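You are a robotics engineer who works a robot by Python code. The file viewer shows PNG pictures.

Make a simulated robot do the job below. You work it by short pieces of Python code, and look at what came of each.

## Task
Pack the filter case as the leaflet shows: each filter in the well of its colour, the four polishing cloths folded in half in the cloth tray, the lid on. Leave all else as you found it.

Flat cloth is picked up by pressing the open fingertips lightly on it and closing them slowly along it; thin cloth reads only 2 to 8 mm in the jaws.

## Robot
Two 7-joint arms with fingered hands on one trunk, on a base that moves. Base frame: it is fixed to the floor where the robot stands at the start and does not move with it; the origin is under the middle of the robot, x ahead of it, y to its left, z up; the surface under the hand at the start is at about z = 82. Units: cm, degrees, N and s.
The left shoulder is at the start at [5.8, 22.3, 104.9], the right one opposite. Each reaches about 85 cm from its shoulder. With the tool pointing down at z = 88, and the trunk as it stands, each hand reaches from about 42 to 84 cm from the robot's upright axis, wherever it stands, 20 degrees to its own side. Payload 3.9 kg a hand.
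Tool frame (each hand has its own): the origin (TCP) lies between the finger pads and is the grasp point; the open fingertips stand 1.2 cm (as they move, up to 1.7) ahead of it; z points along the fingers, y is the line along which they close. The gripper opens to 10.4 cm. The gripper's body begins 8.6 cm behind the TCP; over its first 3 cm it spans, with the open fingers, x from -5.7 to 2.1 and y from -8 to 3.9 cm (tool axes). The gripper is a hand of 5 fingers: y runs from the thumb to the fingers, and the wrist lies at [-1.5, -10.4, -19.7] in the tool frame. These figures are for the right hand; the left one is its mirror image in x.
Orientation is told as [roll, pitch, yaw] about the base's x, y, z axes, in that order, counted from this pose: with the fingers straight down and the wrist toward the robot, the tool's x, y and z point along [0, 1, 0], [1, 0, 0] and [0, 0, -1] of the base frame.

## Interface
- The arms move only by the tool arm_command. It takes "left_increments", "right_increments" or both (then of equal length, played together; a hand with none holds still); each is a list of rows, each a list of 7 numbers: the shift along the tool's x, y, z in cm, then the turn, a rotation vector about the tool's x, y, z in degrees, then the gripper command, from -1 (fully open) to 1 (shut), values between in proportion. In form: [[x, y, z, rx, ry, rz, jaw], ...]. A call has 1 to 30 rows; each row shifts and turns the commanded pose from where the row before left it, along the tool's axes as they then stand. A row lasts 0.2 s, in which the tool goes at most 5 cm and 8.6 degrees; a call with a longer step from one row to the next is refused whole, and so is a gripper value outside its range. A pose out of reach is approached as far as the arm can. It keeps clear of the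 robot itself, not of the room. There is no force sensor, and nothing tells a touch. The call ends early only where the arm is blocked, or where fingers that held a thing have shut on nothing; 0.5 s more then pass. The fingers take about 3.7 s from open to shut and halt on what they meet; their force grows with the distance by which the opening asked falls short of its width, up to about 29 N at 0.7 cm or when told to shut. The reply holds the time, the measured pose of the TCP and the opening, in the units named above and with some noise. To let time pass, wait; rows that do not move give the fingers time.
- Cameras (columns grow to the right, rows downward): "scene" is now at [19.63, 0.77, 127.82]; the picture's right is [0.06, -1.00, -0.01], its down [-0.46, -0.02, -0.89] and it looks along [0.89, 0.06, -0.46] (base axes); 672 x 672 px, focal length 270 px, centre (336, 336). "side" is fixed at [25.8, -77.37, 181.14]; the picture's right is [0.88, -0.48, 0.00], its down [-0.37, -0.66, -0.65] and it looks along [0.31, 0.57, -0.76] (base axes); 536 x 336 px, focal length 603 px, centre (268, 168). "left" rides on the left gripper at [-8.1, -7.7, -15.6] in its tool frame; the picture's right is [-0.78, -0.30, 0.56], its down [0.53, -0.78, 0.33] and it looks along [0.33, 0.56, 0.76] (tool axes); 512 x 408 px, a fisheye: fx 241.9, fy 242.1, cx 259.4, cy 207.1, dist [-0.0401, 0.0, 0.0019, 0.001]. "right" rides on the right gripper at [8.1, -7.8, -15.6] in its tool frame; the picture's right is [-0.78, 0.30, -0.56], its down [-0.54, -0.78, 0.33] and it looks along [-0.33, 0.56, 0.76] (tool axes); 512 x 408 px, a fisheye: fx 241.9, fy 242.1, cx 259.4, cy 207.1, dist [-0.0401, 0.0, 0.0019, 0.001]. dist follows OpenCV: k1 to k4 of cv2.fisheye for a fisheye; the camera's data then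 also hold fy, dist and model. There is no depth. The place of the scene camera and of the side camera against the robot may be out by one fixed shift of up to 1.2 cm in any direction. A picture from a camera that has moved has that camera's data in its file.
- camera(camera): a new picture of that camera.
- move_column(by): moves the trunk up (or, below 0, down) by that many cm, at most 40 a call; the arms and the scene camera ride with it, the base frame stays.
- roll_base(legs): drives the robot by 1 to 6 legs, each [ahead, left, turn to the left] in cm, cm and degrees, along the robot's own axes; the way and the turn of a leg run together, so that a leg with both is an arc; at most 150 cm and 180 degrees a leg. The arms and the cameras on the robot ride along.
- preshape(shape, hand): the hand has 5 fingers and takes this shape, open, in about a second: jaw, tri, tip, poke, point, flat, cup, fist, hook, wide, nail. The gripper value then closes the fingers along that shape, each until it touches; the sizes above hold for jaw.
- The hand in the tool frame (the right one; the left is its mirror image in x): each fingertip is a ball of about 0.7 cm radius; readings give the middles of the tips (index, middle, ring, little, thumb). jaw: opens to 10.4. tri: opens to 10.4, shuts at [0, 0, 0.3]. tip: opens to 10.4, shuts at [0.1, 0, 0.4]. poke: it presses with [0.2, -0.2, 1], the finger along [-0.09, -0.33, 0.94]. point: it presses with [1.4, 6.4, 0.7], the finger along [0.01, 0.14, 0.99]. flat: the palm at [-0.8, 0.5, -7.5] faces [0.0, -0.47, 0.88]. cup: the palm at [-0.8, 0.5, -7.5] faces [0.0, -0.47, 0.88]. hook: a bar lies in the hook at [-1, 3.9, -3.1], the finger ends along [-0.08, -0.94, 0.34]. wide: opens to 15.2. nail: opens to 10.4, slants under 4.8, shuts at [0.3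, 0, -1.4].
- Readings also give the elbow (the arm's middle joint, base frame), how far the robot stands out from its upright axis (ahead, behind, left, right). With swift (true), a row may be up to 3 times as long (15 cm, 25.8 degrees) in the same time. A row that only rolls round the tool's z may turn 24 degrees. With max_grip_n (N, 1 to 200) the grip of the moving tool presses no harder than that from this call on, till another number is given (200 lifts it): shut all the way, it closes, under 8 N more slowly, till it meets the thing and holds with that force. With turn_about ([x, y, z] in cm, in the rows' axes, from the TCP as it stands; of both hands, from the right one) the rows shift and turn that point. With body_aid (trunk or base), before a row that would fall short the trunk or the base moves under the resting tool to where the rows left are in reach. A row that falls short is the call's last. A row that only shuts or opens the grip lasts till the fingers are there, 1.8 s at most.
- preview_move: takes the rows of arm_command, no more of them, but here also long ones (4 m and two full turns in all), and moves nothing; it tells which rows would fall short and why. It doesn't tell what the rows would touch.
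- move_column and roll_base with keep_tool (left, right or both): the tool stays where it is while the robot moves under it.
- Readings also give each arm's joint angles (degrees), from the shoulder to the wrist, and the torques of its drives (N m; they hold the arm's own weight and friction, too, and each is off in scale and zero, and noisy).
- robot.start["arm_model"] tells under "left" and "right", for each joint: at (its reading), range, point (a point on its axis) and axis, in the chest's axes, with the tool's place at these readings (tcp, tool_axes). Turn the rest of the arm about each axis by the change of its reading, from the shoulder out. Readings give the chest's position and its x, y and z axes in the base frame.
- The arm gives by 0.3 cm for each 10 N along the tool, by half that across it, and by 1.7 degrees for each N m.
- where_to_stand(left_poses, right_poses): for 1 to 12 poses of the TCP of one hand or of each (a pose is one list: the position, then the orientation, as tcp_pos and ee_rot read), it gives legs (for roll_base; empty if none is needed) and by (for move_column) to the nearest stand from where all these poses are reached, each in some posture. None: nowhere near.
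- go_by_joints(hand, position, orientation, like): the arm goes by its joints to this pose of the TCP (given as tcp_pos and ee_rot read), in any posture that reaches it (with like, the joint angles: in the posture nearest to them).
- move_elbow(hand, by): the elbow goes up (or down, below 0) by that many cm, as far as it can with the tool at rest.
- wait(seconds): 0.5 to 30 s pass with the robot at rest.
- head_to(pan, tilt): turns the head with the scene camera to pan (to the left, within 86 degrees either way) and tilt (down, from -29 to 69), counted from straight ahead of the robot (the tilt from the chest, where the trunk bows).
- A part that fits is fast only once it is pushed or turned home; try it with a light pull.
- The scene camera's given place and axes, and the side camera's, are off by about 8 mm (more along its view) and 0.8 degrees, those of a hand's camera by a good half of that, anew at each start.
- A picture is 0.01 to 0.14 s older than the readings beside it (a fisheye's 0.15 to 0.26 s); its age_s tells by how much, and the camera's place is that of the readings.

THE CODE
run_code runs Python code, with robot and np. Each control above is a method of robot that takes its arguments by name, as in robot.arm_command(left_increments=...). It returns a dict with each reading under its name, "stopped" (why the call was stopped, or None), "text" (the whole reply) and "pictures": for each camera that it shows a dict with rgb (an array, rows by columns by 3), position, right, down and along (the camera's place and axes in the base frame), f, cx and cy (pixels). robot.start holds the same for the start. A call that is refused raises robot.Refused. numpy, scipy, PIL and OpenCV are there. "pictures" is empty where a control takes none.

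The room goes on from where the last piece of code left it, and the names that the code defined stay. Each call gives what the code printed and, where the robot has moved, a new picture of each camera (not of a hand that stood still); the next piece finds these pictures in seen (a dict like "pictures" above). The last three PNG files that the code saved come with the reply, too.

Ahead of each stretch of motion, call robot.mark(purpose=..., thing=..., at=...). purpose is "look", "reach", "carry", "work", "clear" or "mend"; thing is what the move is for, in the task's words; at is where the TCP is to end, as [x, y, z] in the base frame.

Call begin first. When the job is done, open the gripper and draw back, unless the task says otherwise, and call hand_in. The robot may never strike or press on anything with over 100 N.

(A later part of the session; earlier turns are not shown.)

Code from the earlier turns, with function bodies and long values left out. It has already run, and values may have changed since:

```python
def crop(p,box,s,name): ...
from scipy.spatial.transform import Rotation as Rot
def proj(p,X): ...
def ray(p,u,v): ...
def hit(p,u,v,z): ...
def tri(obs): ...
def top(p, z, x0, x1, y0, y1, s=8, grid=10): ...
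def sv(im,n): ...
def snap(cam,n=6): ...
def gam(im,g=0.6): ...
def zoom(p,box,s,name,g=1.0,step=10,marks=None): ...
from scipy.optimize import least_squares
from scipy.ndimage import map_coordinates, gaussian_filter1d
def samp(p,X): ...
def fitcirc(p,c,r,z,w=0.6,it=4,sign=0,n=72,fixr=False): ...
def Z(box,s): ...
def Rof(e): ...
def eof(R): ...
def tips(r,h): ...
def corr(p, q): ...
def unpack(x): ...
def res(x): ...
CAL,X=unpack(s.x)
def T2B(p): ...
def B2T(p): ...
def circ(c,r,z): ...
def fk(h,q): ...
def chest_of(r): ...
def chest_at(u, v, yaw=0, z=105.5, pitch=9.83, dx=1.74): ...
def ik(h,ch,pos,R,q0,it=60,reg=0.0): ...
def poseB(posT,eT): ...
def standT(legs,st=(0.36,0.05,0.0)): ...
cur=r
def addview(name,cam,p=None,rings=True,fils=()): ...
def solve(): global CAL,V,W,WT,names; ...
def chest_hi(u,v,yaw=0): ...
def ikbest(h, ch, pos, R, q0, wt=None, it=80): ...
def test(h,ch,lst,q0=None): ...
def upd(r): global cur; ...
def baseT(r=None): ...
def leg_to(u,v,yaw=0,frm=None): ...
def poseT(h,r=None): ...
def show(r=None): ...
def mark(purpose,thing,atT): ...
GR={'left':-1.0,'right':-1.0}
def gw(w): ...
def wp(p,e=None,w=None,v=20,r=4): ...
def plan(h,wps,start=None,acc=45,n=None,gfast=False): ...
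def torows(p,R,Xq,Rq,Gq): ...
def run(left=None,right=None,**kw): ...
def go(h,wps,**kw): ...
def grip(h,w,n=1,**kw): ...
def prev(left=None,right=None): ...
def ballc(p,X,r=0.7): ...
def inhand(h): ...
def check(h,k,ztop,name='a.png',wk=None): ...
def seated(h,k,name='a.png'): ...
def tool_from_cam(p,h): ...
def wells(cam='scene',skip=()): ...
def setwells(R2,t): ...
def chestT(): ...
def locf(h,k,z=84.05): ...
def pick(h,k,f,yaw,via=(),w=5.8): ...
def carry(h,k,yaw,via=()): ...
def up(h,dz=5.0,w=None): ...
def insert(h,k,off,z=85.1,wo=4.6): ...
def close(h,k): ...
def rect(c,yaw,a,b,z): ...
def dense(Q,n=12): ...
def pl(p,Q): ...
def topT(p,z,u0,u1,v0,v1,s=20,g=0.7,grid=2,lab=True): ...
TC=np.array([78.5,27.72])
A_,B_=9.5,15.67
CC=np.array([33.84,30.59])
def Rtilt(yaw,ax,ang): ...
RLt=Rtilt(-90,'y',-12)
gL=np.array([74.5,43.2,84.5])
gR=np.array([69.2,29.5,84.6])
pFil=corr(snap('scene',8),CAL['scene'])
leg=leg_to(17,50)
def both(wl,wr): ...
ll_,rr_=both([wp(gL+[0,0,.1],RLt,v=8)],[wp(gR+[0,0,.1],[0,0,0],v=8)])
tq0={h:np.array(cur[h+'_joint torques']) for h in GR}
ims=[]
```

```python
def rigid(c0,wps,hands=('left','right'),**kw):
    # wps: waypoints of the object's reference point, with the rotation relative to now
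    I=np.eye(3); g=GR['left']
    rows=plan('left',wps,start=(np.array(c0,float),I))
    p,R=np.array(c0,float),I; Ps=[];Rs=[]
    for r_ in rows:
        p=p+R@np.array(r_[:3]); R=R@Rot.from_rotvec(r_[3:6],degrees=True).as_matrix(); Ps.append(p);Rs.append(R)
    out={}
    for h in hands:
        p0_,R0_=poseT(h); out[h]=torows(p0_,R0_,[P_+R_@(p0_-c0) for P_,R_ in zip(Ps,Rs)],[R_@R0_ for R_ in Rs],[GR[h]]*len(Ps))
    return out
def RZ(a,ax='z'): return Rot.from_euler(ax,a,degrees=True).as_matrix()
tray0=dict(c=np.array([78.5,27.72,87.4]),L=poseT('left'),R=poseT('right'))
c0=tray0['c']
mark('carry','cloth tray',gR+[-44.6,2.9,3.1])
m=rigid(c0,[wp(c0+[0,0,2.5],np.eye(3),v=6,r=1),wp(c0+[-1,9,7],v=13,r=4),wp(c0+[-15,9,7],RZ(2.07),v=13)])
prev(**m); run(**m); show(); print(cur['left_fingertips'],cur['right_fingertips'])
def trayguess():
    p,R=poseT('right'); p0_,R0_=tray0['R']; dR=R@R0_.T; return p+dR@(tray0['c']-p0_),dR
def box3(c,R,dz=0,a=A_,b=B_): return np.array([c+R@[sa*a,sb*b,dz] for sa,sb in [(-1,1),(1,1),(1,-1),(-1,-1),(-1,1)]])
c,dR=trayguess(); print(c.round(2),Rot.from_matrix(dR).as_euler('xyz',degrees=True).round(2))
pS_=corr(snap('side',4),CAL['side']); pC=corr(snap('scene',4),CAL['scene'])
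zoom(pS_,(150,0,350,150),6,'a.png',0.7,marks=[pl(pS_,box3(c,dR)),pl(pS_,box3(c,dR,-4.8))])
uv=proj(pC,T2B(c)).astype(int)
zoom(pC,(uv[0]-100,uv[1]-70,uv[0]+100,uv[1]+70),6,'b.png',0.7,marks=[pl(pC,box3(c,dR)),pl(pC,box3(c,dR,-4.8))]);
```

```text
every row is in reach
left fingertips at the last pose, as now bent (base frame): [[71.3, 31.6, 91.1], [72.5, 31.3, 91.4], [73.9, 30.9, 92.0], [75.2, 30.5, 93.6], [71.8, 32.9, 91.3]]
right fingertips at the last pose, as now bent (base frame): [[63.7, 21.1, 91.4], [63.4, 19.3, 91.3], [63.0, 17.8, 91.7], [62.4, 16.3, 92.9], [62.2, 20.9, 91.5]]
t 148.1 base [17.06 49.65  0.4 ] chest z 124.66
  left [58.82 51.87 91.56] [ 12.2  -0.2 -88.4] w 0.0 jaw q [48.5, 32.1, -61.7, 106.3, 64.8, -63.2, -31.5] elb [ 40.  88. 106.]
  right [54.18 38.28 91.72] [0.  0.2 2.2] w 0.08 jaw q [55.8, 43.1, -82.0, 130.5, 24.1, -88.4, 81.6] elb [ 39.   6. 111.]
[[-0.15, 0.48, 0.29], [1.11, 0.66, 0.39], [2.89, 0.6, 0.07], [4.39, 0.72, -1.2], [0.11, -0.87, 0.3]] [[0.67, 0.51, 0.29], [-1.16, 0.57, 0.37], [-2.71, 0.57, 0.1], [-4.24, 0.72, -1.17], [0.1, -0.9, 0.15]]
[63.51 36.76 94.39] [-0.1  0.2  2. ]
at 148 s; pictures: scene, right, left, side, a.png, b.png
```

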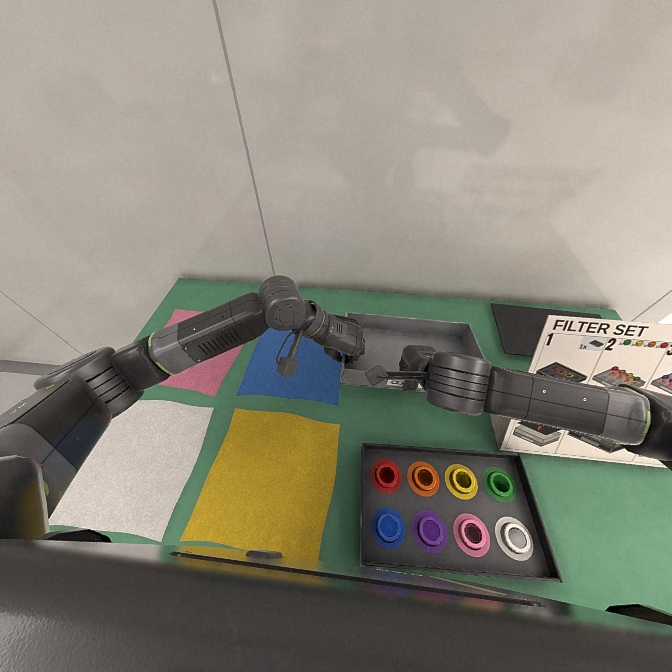

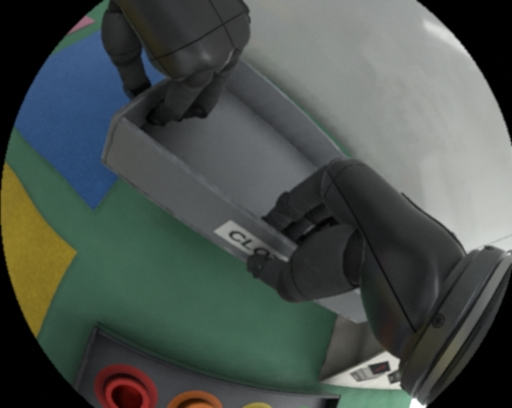

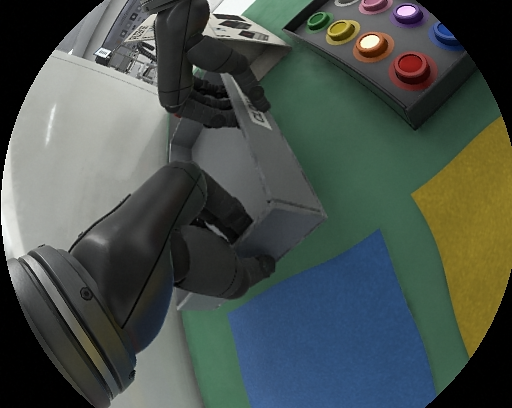

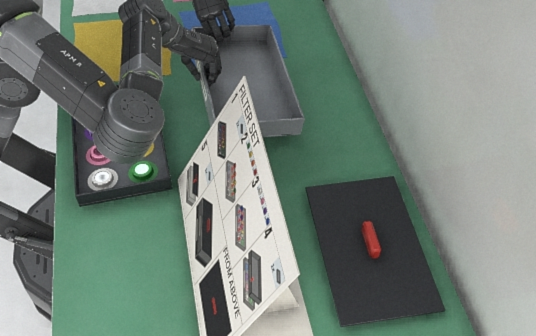

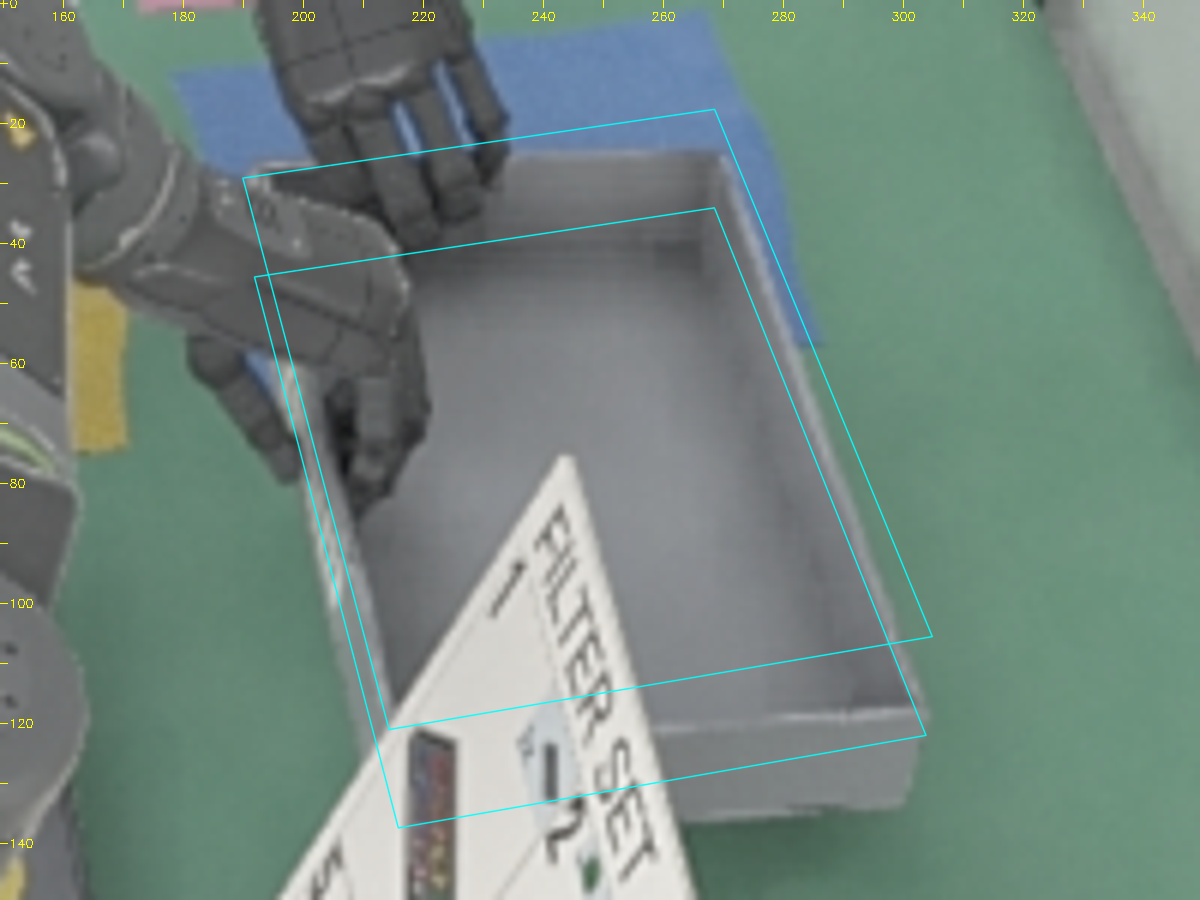

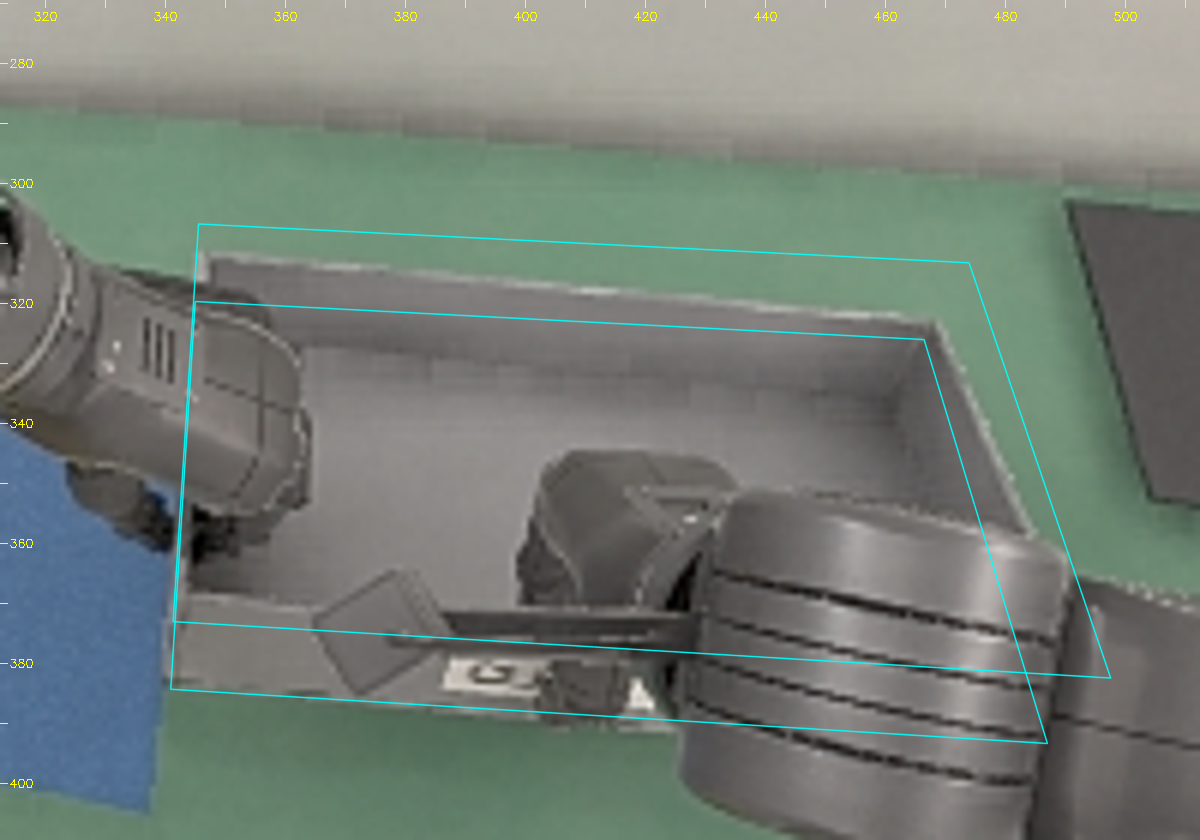

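```python
CN={'FL':(-1,1),'BL':(1,1),'BR':(1,-1),'FR':(-1,-1)}
def fitbox(obs,c,R,a=A_,b=B_):
    def f(x):
        Rx=Rot.from_rotvec(x[3:],degrees=True).as_matrix()@R; o=[]
        for p,k,dz,uv in obs: o+=list(proj(p,T2B(c+x[:3]+Rx@[CN[k][0]*a,CN[k][1]*b,dz]))-uv)
        return np.array(o)
    s=least_squares(f,np.zeros(6),loss='soft_l1'); Rx=Rot.from_rotvec(s.x[3:],degrees=True).as_matrix()@R
    print('fit',(c+s.x[:3]).round(2),Rot.from_matrix(Rx).as_euler('xyz',degrees=True).round(2),'res',s.fun.round(1))
    return c+s.x[:3],Rx
za=Z((150,0),6); zb=Z((uv[0]-100,uv[1]-70),6)
obs=[(pS_,'FL',0,za(253,163)),(pS_,'BL',0,za(725,150)),(pS_,'BR',0,za(930,712)),(pS_,'BR',-4.8,za(905,805)),(pC,'BL',0,zb(197,253)),(pC,'BR',0,zb(938,322)),(pC,'FL',0,zb(172,598)),(pC,'FL',-4.8,zb(166,683))]
c1,R1=fitbox(obs,c,dR)
print(box3(c1,R1,-5.4).round(1))
pS2=corr(snap('side',4),CAL['side']); print(np.abs(pS2['rgb'].astype(float)-pS_['rgb'])[10:140,190:310].mean())
zoom(pS2,(150,0,350,150),6,'a.png',0.7,marks=[pl(pS2,box3(c1,R1)),pl(pS2,box3(c1,R1,-4.8))])
ims=[]
for h in ['left','right']:
    p=corr(snap(h,4),CAL[h]); t=tips(cur,h)
    ims.append(zoom(p,(60,20,460,400),2,None,0.6,marks=[pl(p,box3(c1,R1)),pl(p,box3(c1,R1,-4.8))]))
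sv(np.hstack(ims),'b.png')
for h in GR: print(cur[h+'_joint torques'],tq0[h])
```

```text
fit [63.81 36.72 92.87] [2.81 8.17 1.82] res [ 0.3  0.1 -0.3  0.2 -0.2 -0.  -0.3 -0.2  0.4 -0.3 -0.5 -0.3  0.5  0.1
 -0.2 -0. ]
[[53.2 52.3 89.6]
 [72.  52.9 86.9]
 [72.8 21.6 85.4]
 [54.  21.  88.1]
 [53.2 52.3 89.6]]
0.8240384615384615
[14.02, 0.1, 6.05, 2.5, 0.18, 1.37, 0.16] [18.73 -2.14  3.27  2.79  0.57  0.66  0.13]
[11.41, 1.62, 5.99, 3.05, -1.04, -0.01, 0.08] [13.07  2.63  6.11  2.76 -0.53  0.33 -0.02]
at 148 s; pictures: a.png, b.png
```

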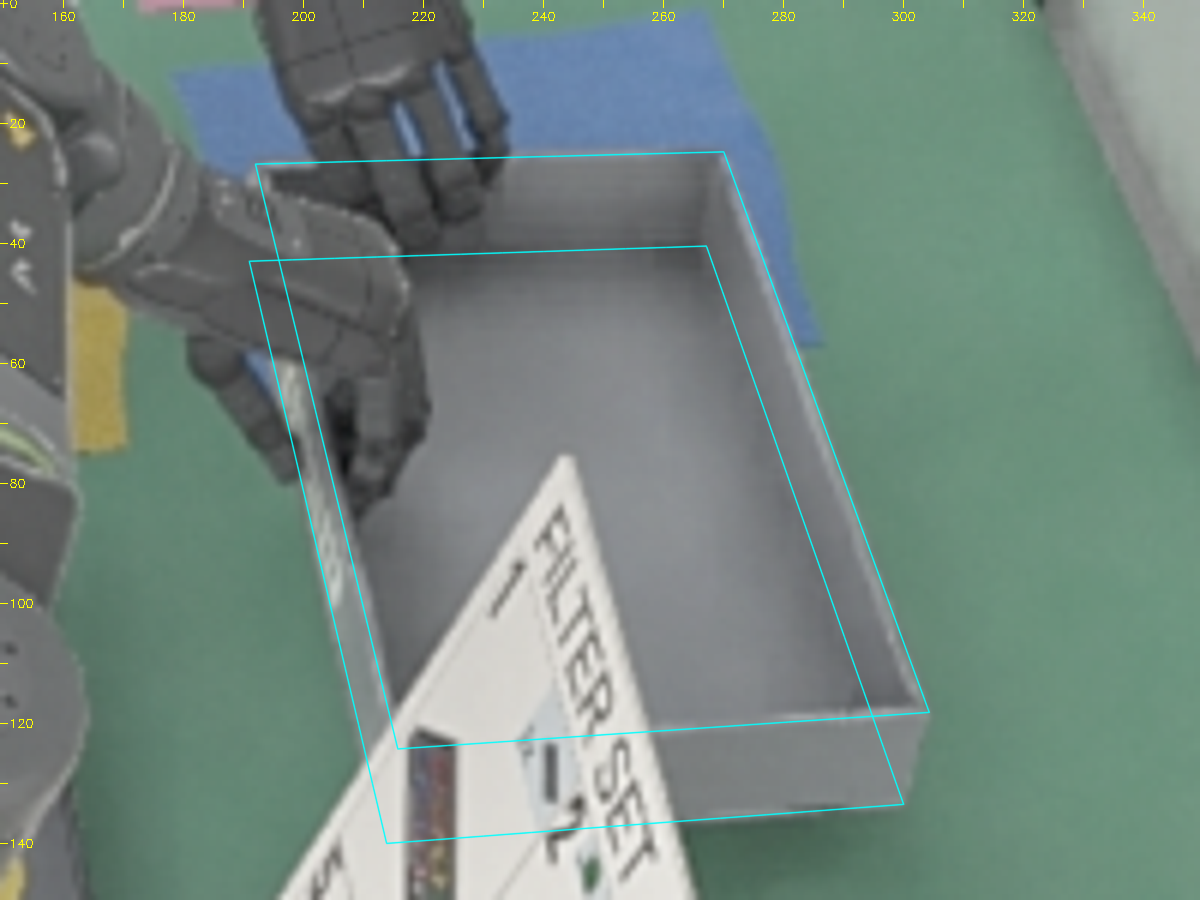

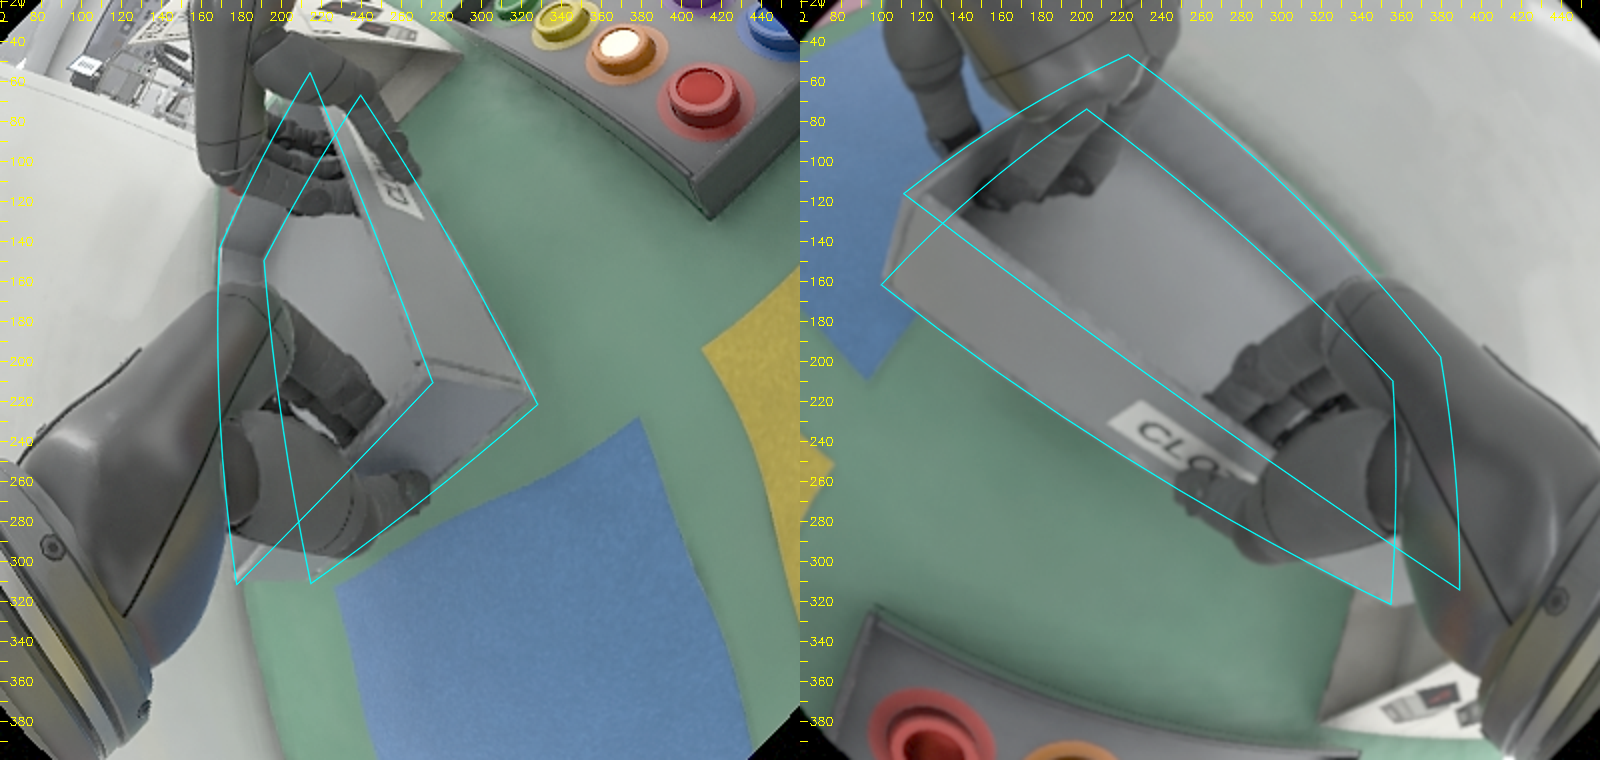

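```python
RC=RZ(2.07)
m=rigid(c1,[wp([63.8,36.9,95.0],RC@R1.T,v=6)])
prev(**m); run(**m); show()
tray0=dict(c=np.array([63.8,36.9,95.0]),R=poseT('right'),R0=RC)
def trayguess():
    p,R=poseT('right'); p0_,R0_=tray0['R']; dR=R@R0_.T; return p+dR@(tray0['c']-p0_),dR@tray0['R0']
def viewtray(c,R,case=False,s=6):
    global pS_,pC,bS,bC
    pS_=corr(snap('side',5),CAL['side']); pC=corr(snap('scene',5),CAL['scene']); out=[]
    for p,nm,hw,hh in ((pS_,'a.png',85,90),(pC,'b.png',100,70)):
        uv=proj(p,T2B(c-[0,0,3])).astype(int); b=(uv[0]-hw,max(0,uv[1]-hh),uv[0]+hw,uv[1]+hh); out.append(b)
        mk=[pl(p,box3(c,R)),pl(p,box3(c,R,-4.8))]
        zoom(p,b,s,nm,0.7,marks=mk)
    bS,bC=out
c,dR=trayguess()
if not cur['stopped']:
    b=baseT(); leg=leg_to(b[0]-29.9,b[1],b[2]); print(leg)
    upd(robot.roll_base(legs=[leg])); show()
    c,dR=trayguess(); print(c.round(2)); viewtray(c,dR)
```

```text
every row is in reach
left fingertips at the last pose, as now bent (base frame): [[71.5, 31.7, 92.0], [72.7, 31.3, 92.3], [74.1, 30.9, 93.2], [75.2, 30.7, 95.0], [72.1, 32.9, 92.0]]
right fingertips at the last pose, as now bent (base frame): [[64.0, 21.0, 92.1], [63.7, 19.3, 92.1], [63.2, 17.7, 92.5], [62.8, 16.3, 93.8], [62.5, 20.8, 92.1]]
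t 150.0 base [17.06 49.65  0.4 ] chest z 124.66
  left [59.02 51.92 92.28] [ 20.5  -2.9 -88.1] w 0.0 jaw q [45.2, 34.9, -61.2, 112.2, 56.3, -57.6, -30.2] elb [ 39.  89. 106.]
  right [54.45 38.37 92.41] [-2.7 -8.   2.5] w 0.0 jaw q [54.6, 41.9, -85.4, 133.2, 12.2, -92.3, 83.5] elb [ 39.   7. 110.]
[-29.9, 0.21, 0.0]
t 152.6 base [-12.62  49.74   0.1 ] chest z 124.66
  left [29.24 52.26 92.28] [ 20.6  -2.9 -87.9] w 0.0 jaw q [45.2, 34.9, -61.3, 112.3, 56.3, -57.6, -30.2] elb [  9.  90. 106.]
  right [24.77 38.63 92.4 ] [-2.7 -8.1  2.8] w 0.0 jaw q [54.5, 42.0, -85.4, 133.3, 12.1, -92.2, 83.5] elb [ 10.   7. 110.]
[34.13 37.22 95.01]
at 153 s; pictures: scene, right, left, side, a.png, b.png
```

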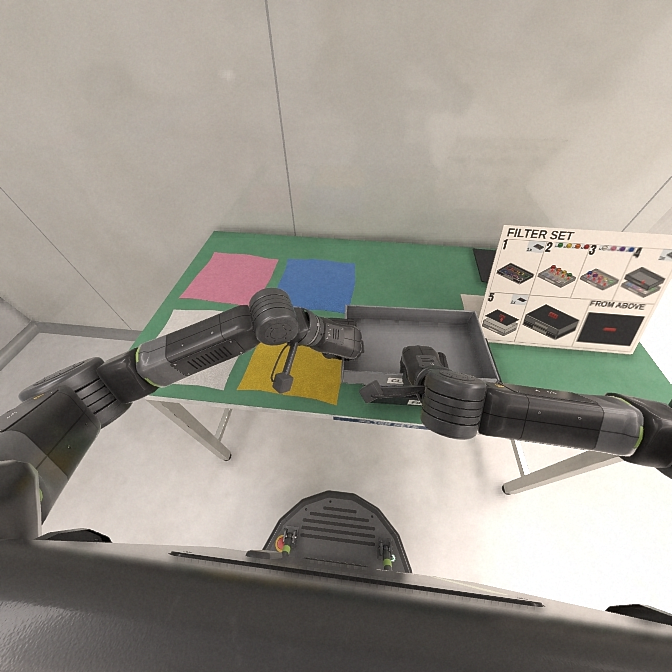

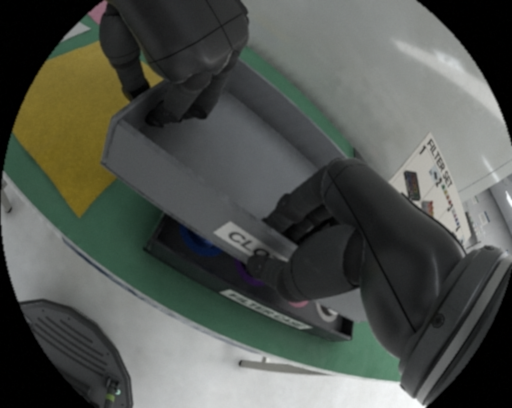

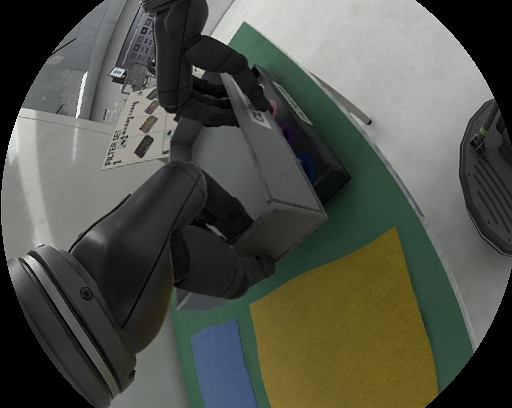

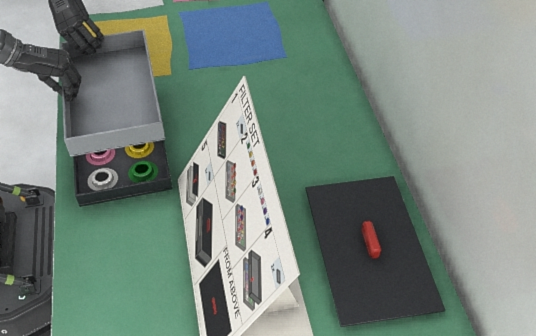

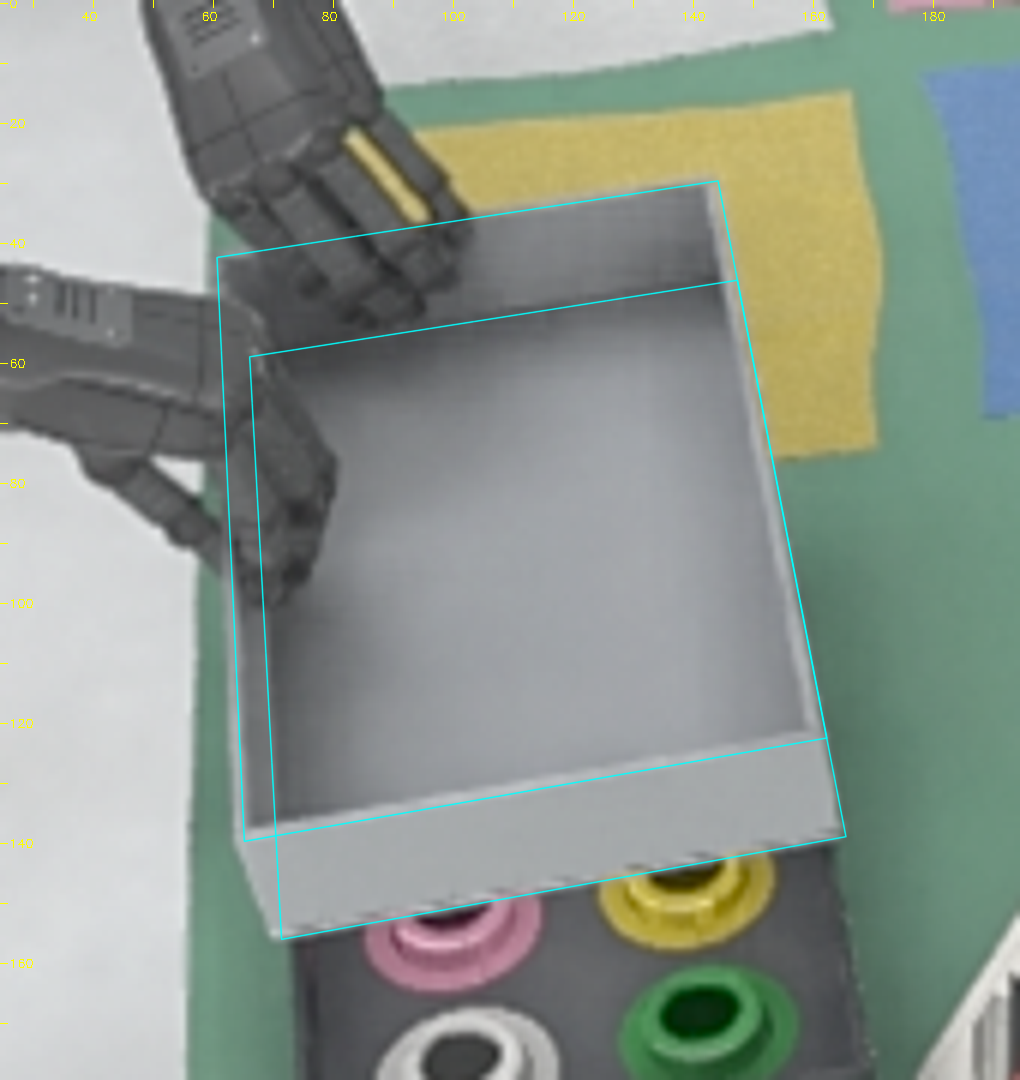

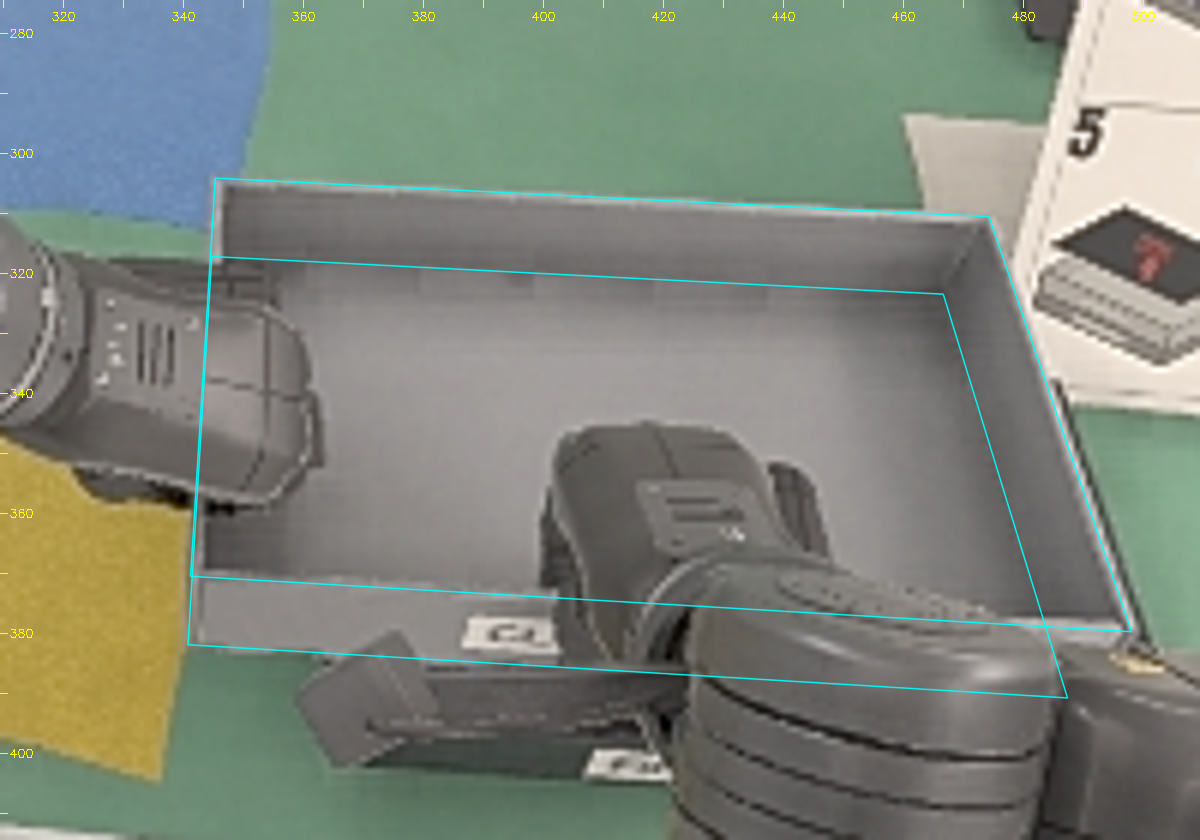

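```python
c,dR=trayguess()
m=rigid(c,[wp([CC[0],CC[1],93.2],RC@dR.T,v=8,r=1),wp([CC[0],CC[1],91.8],v=5)])
prev(**m); run(**m); show()
c,dR=trayguess(); print(c.round(2),Rot.from_matrix(dR).as_euler('xyz',degrees=True).round(2))
pS_=corr(snap('side',8),CAL['side']); pC=corr(snap('scene',8),CAL['scene']); pHl=corr(snap('left',6),CAL['left']); pHr=corr(snap('right',6),CAL['right'])
cc=np.r_[CC,85.66]
def mk(p): return [pl(p,box3(c,dR)),pl(p,box3(c,dR,-4.8)),pl(p,box3(cc,RC)),pl(p,box3(cc,RC,-3.66))]
zoom(pS_,(55,50,190,215),7,'a.png',0.6,marks=mk(pS_))
zoom(pHl,(150,30,350,320),4,'b.png',0.5,marks=mk(pHl))
zoom(pHr,(80,40,400,340),4,'c.png',0.5,marks=mk(pHr));
```

```text
every row is in reach
left fingertips at the last pose, as now bent (base frame): [[41.0, 34.5, 88.7], [42.2, 34.1, 89.1], [43.7, 33.8, 90.0], [44.7, 33.6, 91.8], [41.7, 35.8, 88.8]]
right fingertips at the last pose, as now bent (base frame): [[33.6, 23.8, 88.9], [33.2, 22.0, 89.0], [32.8, 20.6, 89.3], [32.2, 19.2, 90.7], [32.1, 23.6, 88.8]]
t 155.3 base [-12.62  49.74   0.1 ] chest z 124.66
  left [29.03 45.62 89.08] [ 20.6  -2.9 -88.2] w 0.0 jaw q [43.9, 24.1, -65.4, 105.2, 47.3, -56.8, -26.7] elb [ 10.  84. 103.]
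  right [24.53 32.07 89.21] [-2.7 -8.   2.7] w 0.0 jaw q [49.5, 55.4, -85.9, 133.2, 7.6, -78.6, 82.6] elb [  4.   2. 112.]
[33.89 30.64 91.8 ] [-0.    0.    2.27]
at 155 s; pictures: scene, right, left, side, a.png, b.png, c.png
```

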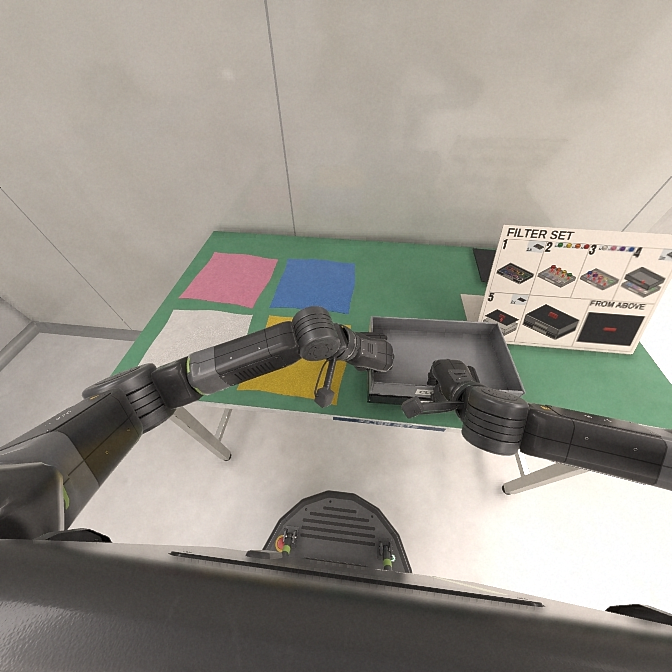

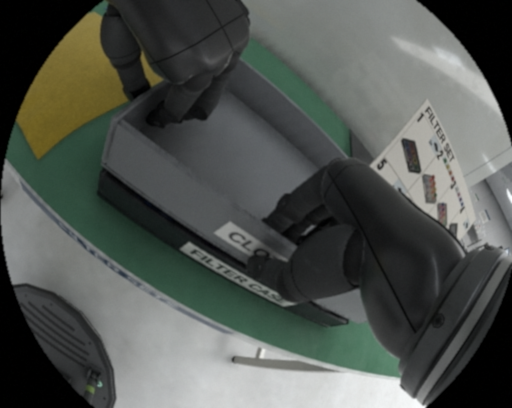

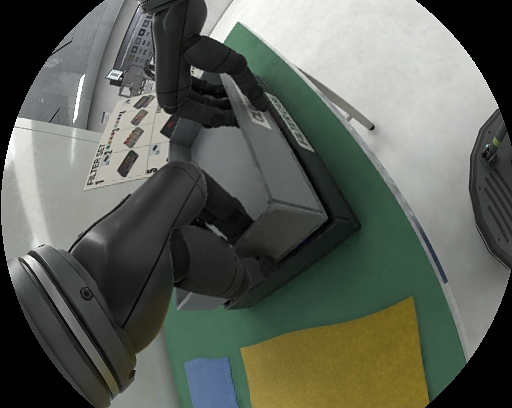

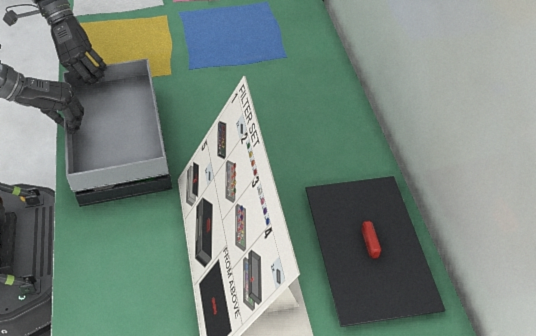

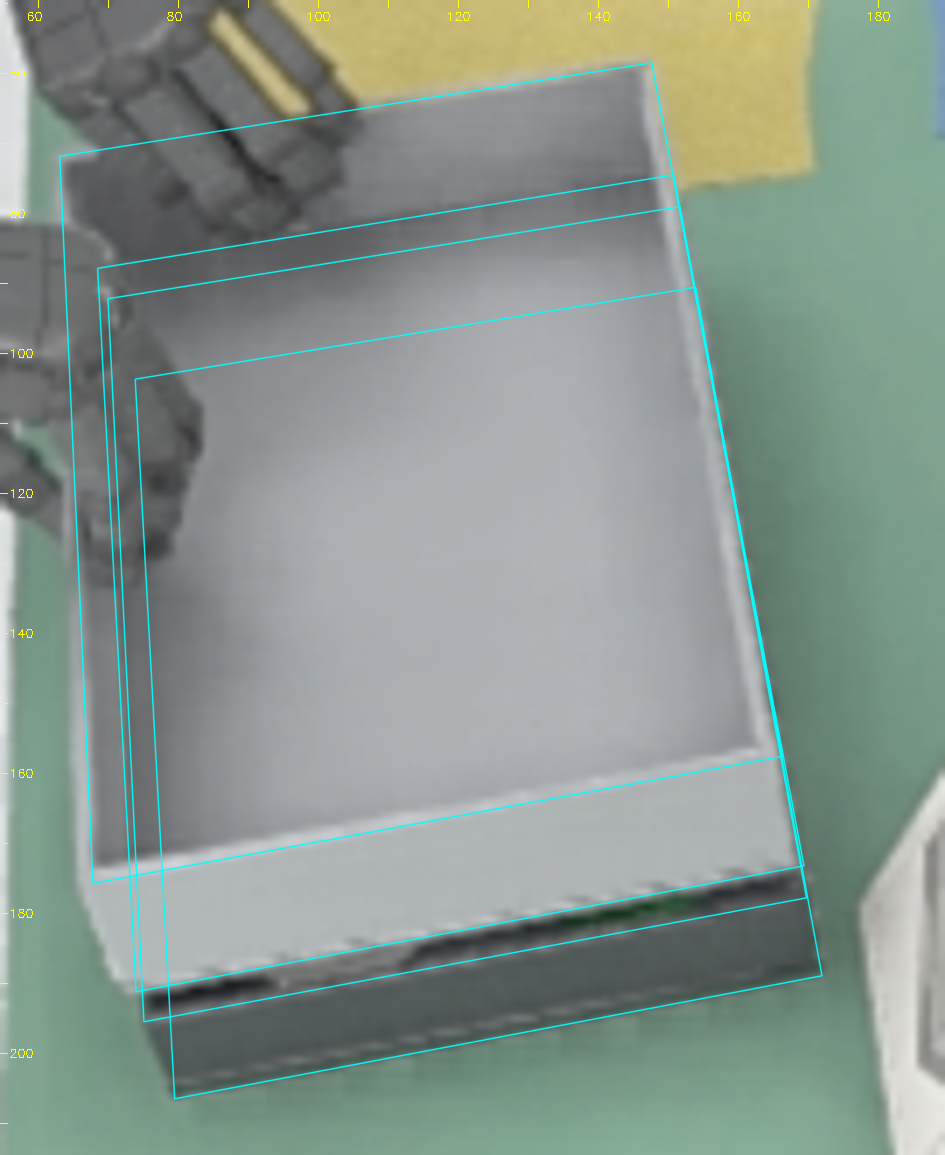

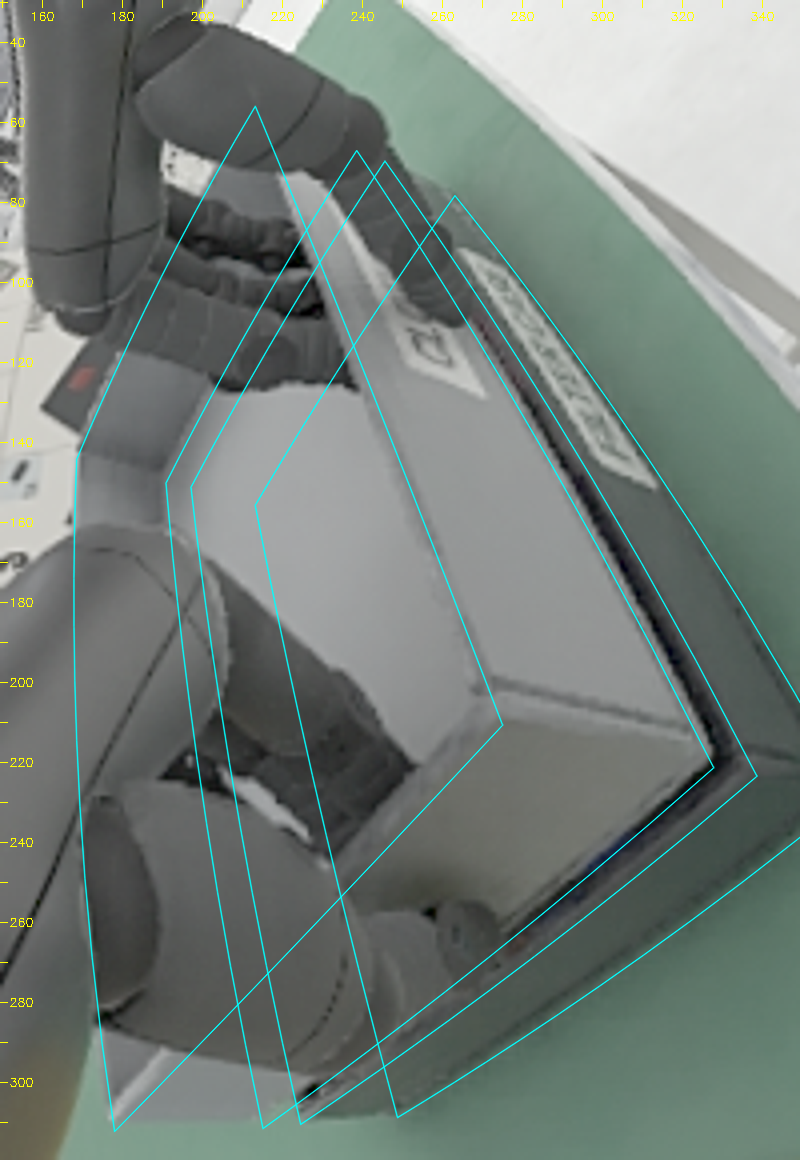

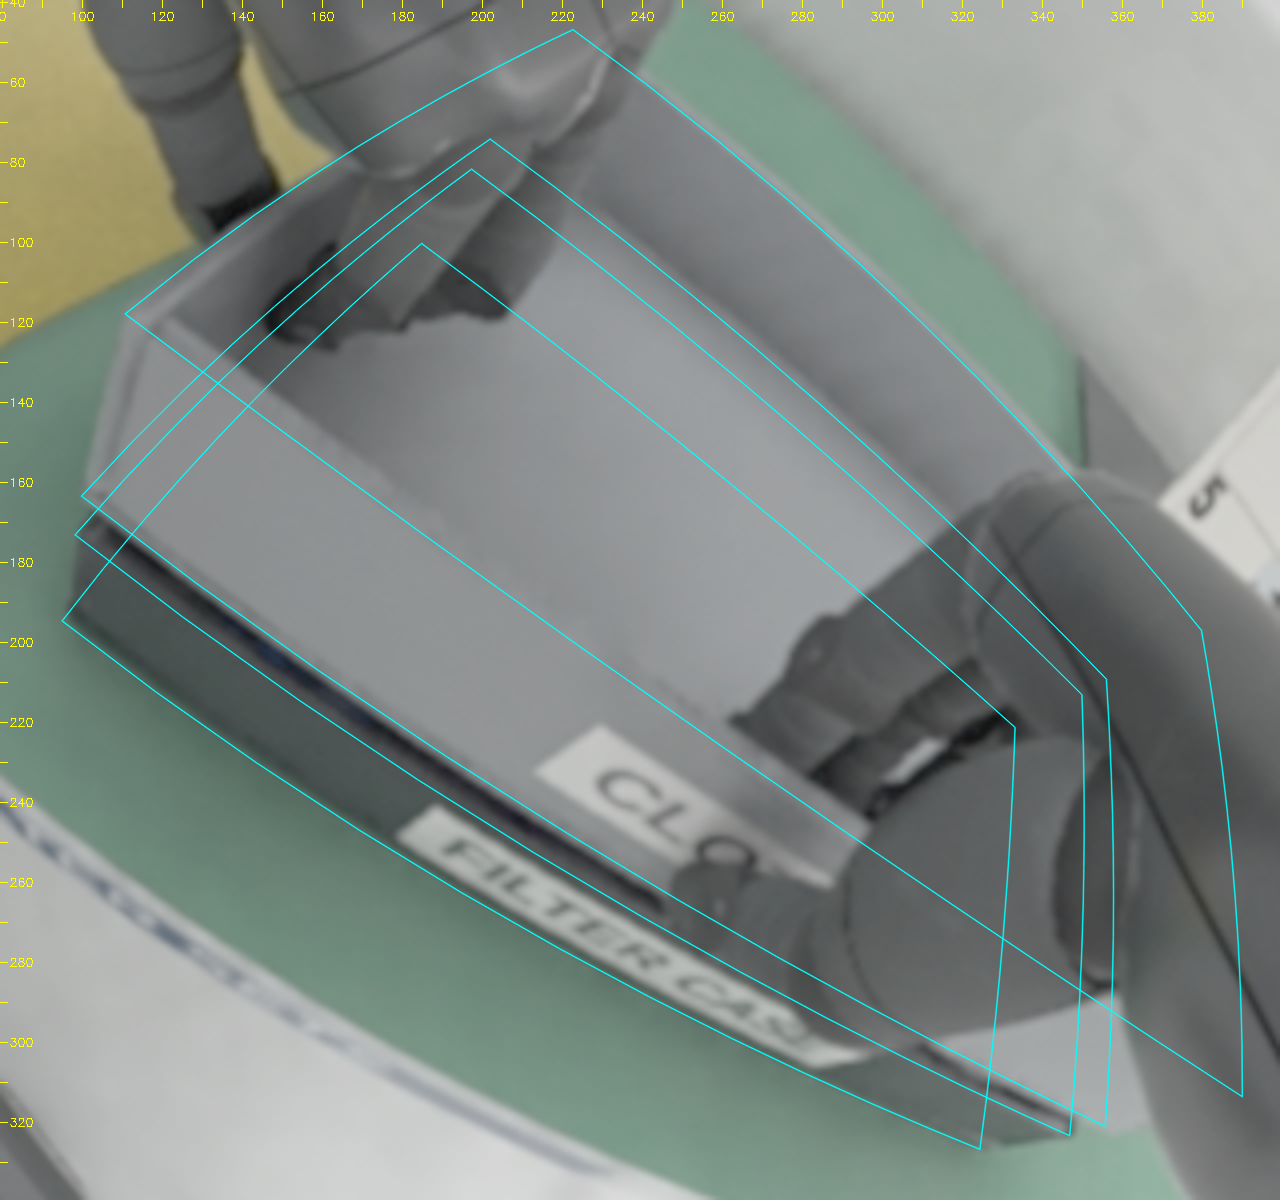

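```python
def edgeoff(p,A,B,t0=0.1,t1=0.9,w=3.0,n=40,mode='mag',sig=0.6):
    # A,B table-frame points; returns image point & normal of the found edge (mean over the stretch)
    t=np.linspace(t0,t1,n)[:,None]; X=A+(B-A)*t
    uv=proj(p,T2B(X)); uv2=proj(p,T2B(X+(B-A)*1e-3)); d=uv2-uv; d/=np.linalg.norm(d,axis=1,keepdims=True); nr=np.stack([-d[:,1],d[:,0]],1)
    o=np.arange(-w-2,w+2.01,.1); Q=uv[:,None]+nr[:,None]*o[None,:,None]; im=p['rgb'].astype(np.float32)
    v=np.stack([map_coordinates(im[...,c],[Q[...,1],Q[...,0]],order=3,mode='nearest') for c in range(3)],-1).mean(0)
    if mode=='green': v=(v[:,1:2]-.5*(v[:,:1]+v[:,2:]))
    g=np.linalg.norm(gaussian_filter1d(v,sig*10,axis=0,order=1),axis=1); g[abs(o)>w]=0; j=g.argmax()
    m=n//2; return o[j],g[j]*10,(t0+t1)/2,uv.mean(0) if False else proj(p,T2B(A+(B-A)*(t0+t1)/2))+o[j]*nr[m],nr[m]
def cor(c,R,k,dz,a=A_,b=B_): return c+R@[CN[k][0]*a,CN[k][1]*b,dz]
E_tray=[(pS_,'BL',0,'BR',0,.25,.55,'green'),(pS_,'BL',0,'BR',0,.6,.95,'green'),(pS_,'FL',0,'FR',0,.7,.97,'green'),(pS_,'FR',0,'FR',-4.8,.15,.85,'green'),(pS_,'BR',0,'BR',-4.8,.15,.85,'green'),
 (pS_,'FL',0,'BL',0,.55,.95,'mag'),(pS_,'FR',-4.8,'BR',-4.8,.05,.25,'mag'),(pS_,'FR',-4.8,'BR',-4.8,.5,.95,'mag'),
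 (pC,'BL',0,'BR',0,.05,.35,'green'),(pC,'BL',0,'BR',0,.4,.7,'green'),(pC,'BL',0,'FL',0,.03,.2,'green'),(pC,'BL',0,'FL',0,.8,.97,'green'),(pC,'BR',0,'FR',0,.45,.9,'green'),(pC,'FL',-4.8,'FR',-4.8,.03,.2,'mag'),
 (pHl,'FL',-4.8,'FR',-4.8,.05,.35,'mag'),(pHl,'FL',-4.8,'BL',-4.8,.03,.2,'mag'),(pHr,'FL',-4.8,'FR',-4.8,.05,.35,'mag'),(pHr,'FL',0,'FL',-4.8,.1,.9,'green'),(pHr,'BL',0,'BR',0,.25,.55,'green')]
E_case=[(pS_,'FR',0,'FR',-3.66,.15,.85,'green'),(pS_,'BR',0,'BR',-3.66,.15,.85,'green'),(pS_,'FR',-3.66,'BR',-3.66,.1,.9,'mag'),(pC,'FL',0,'FL',-3.66,.1,.9,'green'),(pC,'FL',-3.66,'FR',-3.66,.03,.2,'mag'),
 (pHl,'FL',-3.66,'FR',-3.66,.05,.35,'mag'),(pHl,'FL',-3.66,'FR',-3.66,.5,.8,'mag'),(pHl,'FL',-3.66,'BL',-3.66,.05,.6,'mag'),(pHr,'FL',-3.66,'FR',-3.66,.05,.3,'mag'),(pHr,'FL',0,'FL',-3.66,.1,.9,'green'),(pHr,'FL',-3.66,'FR',-3.66,.75,.92,'mag')]
def fitedges(E,c,R,free=(1,1,1,1,1,1,1,1),w=3.0,quiet=False):
    M=[edgeoff(p,cor(c,R,k1,z1),cor(c,R,k2,z2),t0,t1,mode=md,w=w) for p,k1,z1,k2,z2,t0,t1,md in E]
    free=np.array(free,float)
    def f(x):
        Rx=Rot.from_rotvec(x[3:6],degrees=True).as_matrix()@R; o=[]
        for (p,k1,z1,k2,z2,t0,t1,md),(off,g,t,q,nr) in zip(E,M):
            A=cor(c+x[:3],Rx,k1,z1,A_+x[6],B_+x[7]);B=cor(c+x[:3],Rx,k2,z2,A_+x[6],B_+x[7])
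            o.append((proj(p,T2B(A+(B-A)*t))-q)@nr/0.4)
        return np.r_[o,x*np.where(free>0,0.5,1e3)]
    s=least_squares(f,np.zeros(8),loss='soft_l1'); x=s.x; Rx=Rot.from_rotvec(x[3:6],degrees=True).as_matrix()@R
    if not quiet: print('offs',np.array([m[0] for m in M]).round(1),'g',np.array([m[1] for m in M]).round(0)); print('res',(s.fun[:len(E)]*.4).round(1))
    print('pose',(c+x[:3]).round(2),Rot.from_matrix(Rx).as_euler('xyz',degrees=True).round(2),'size',(A_+x[6]).round(2),(B_+x[7]).round(2))
    return c+x[:3],Rx
ct,Rt_=fitedges(E_tray,c,dR); fitedges(E_tray,c,dR,free=(1,1,1,1,1,1,0,0),quiet=True)
fitedges(E_case,cc,RC,free=(1,1,0,0,0,1,1,1)); fitedges(E_case,cc,RC,free=(1,1,1,0,0,1,0,0),quiet=True);
```

```text
offs [-0.7 -0.4  2.1  2.3 -0.2  0.3  0.3  0.5 -0.3 -0.3  0.8  0.3 -1.5  0.8
  1.9  2.1  1.1 -0.4 -2.1] g [ 7.  6.  9.  7.  5. 32. 94. 97. 12. 10. 10.  2. 12. 97. 61. 36. 40.  4.
  7.]
res [ 0.1  0.1 -0.2 -0.1  0.1 -0.1 -0.  -0.1 -0.6 -0.5 -1.7 -0.9 -0.2 -0.2
 -0.4 -0.1  0.6  0.2  0.6]
pose [33.82 30.42 91.95] [-0.24 -0.15  1.91] size 9.69 15.72
pose [33.72 30.51 91.99] [-0.33 -0.7   2.41] size 9.5 15.67
offs [ 0.1 -0.4  0.2  0.7  0.2  0.5 -1.4  1.2 -1.  -1.2 -0.1] g [ 7.  4. 32.  5. 32. 10. 68. 10. 12.  3. 11.]
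res [-0.1  0.   0.  -1.1 -0.4 -1.   1.2 -0.2  0.5 -0.  -0.1]
pose [33.92 30.51 85.66] [-0.    0.    1.98] size 9.53 15.65
pose [33.88 30.49 85.71] [-0.   -0.    2.06] size 9.5 15.67
at 155 s; pictures: none, as the robot has not moved
```

```python
m=rigid(c,[wp(c+[.12,.05,-.5],np.eye(3),v=2,r=.2),wp(c+[.12,.05,-1.45],v=1.5)])
run(**m); show()
c,dR=trayguess(); print(c.round(2),Rot.from_matrix(dR).as_euler('xyz',degrees=True).round(2))
for h in GR: print(cur[h+'_joint torques'])
pS_=corr(snap('side',8),CAL['side']); pC=corr(snap('scene',8),CAL['scene']); pHl=corr(snap('left',6),CAL['left']); pHr=corr(snap('right',6),CAL['right'])
zoom(pS_,(55,50,190,215),7,'a.png',0.6)
zoom(pHl,(150,30,380,330),4,'b.png',0.5)
zoom(pHr,(80,40,400,340),4,'c.png',0.5);
```

```text
t 156.6 base [-12.62  49.74   0.1 ] chest z 124.73
  left [29.14 45.66 87.81] [ 20.6  -3.  -88.1] w 0.0 jaw q [42.9, 24.0, -65.9, 103.5, 47.0, -54.9, -27.8] elb [ 10.  84. 103.]
  right [24.67 32.11 87.93] [-2.7 -8.1  2.7] w 0.0 jaw q [49.2, 54.8, -87.9, 131.3, 5.6, -77.1, 84.0] elb [  4.   2. 111.]
[34.02 30.68 90.54] [ 0.   -0.1   2.27]
[12.11, -0.34, 4.76, 3.11, 0.18, 1.23, 0.16]
[8.48, 2.55, 4.86, 3.28, -0.84, 0.14, 0.08]
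at 157 s; pictures: scene, right, left, side, a.png, b.png, c.png
```

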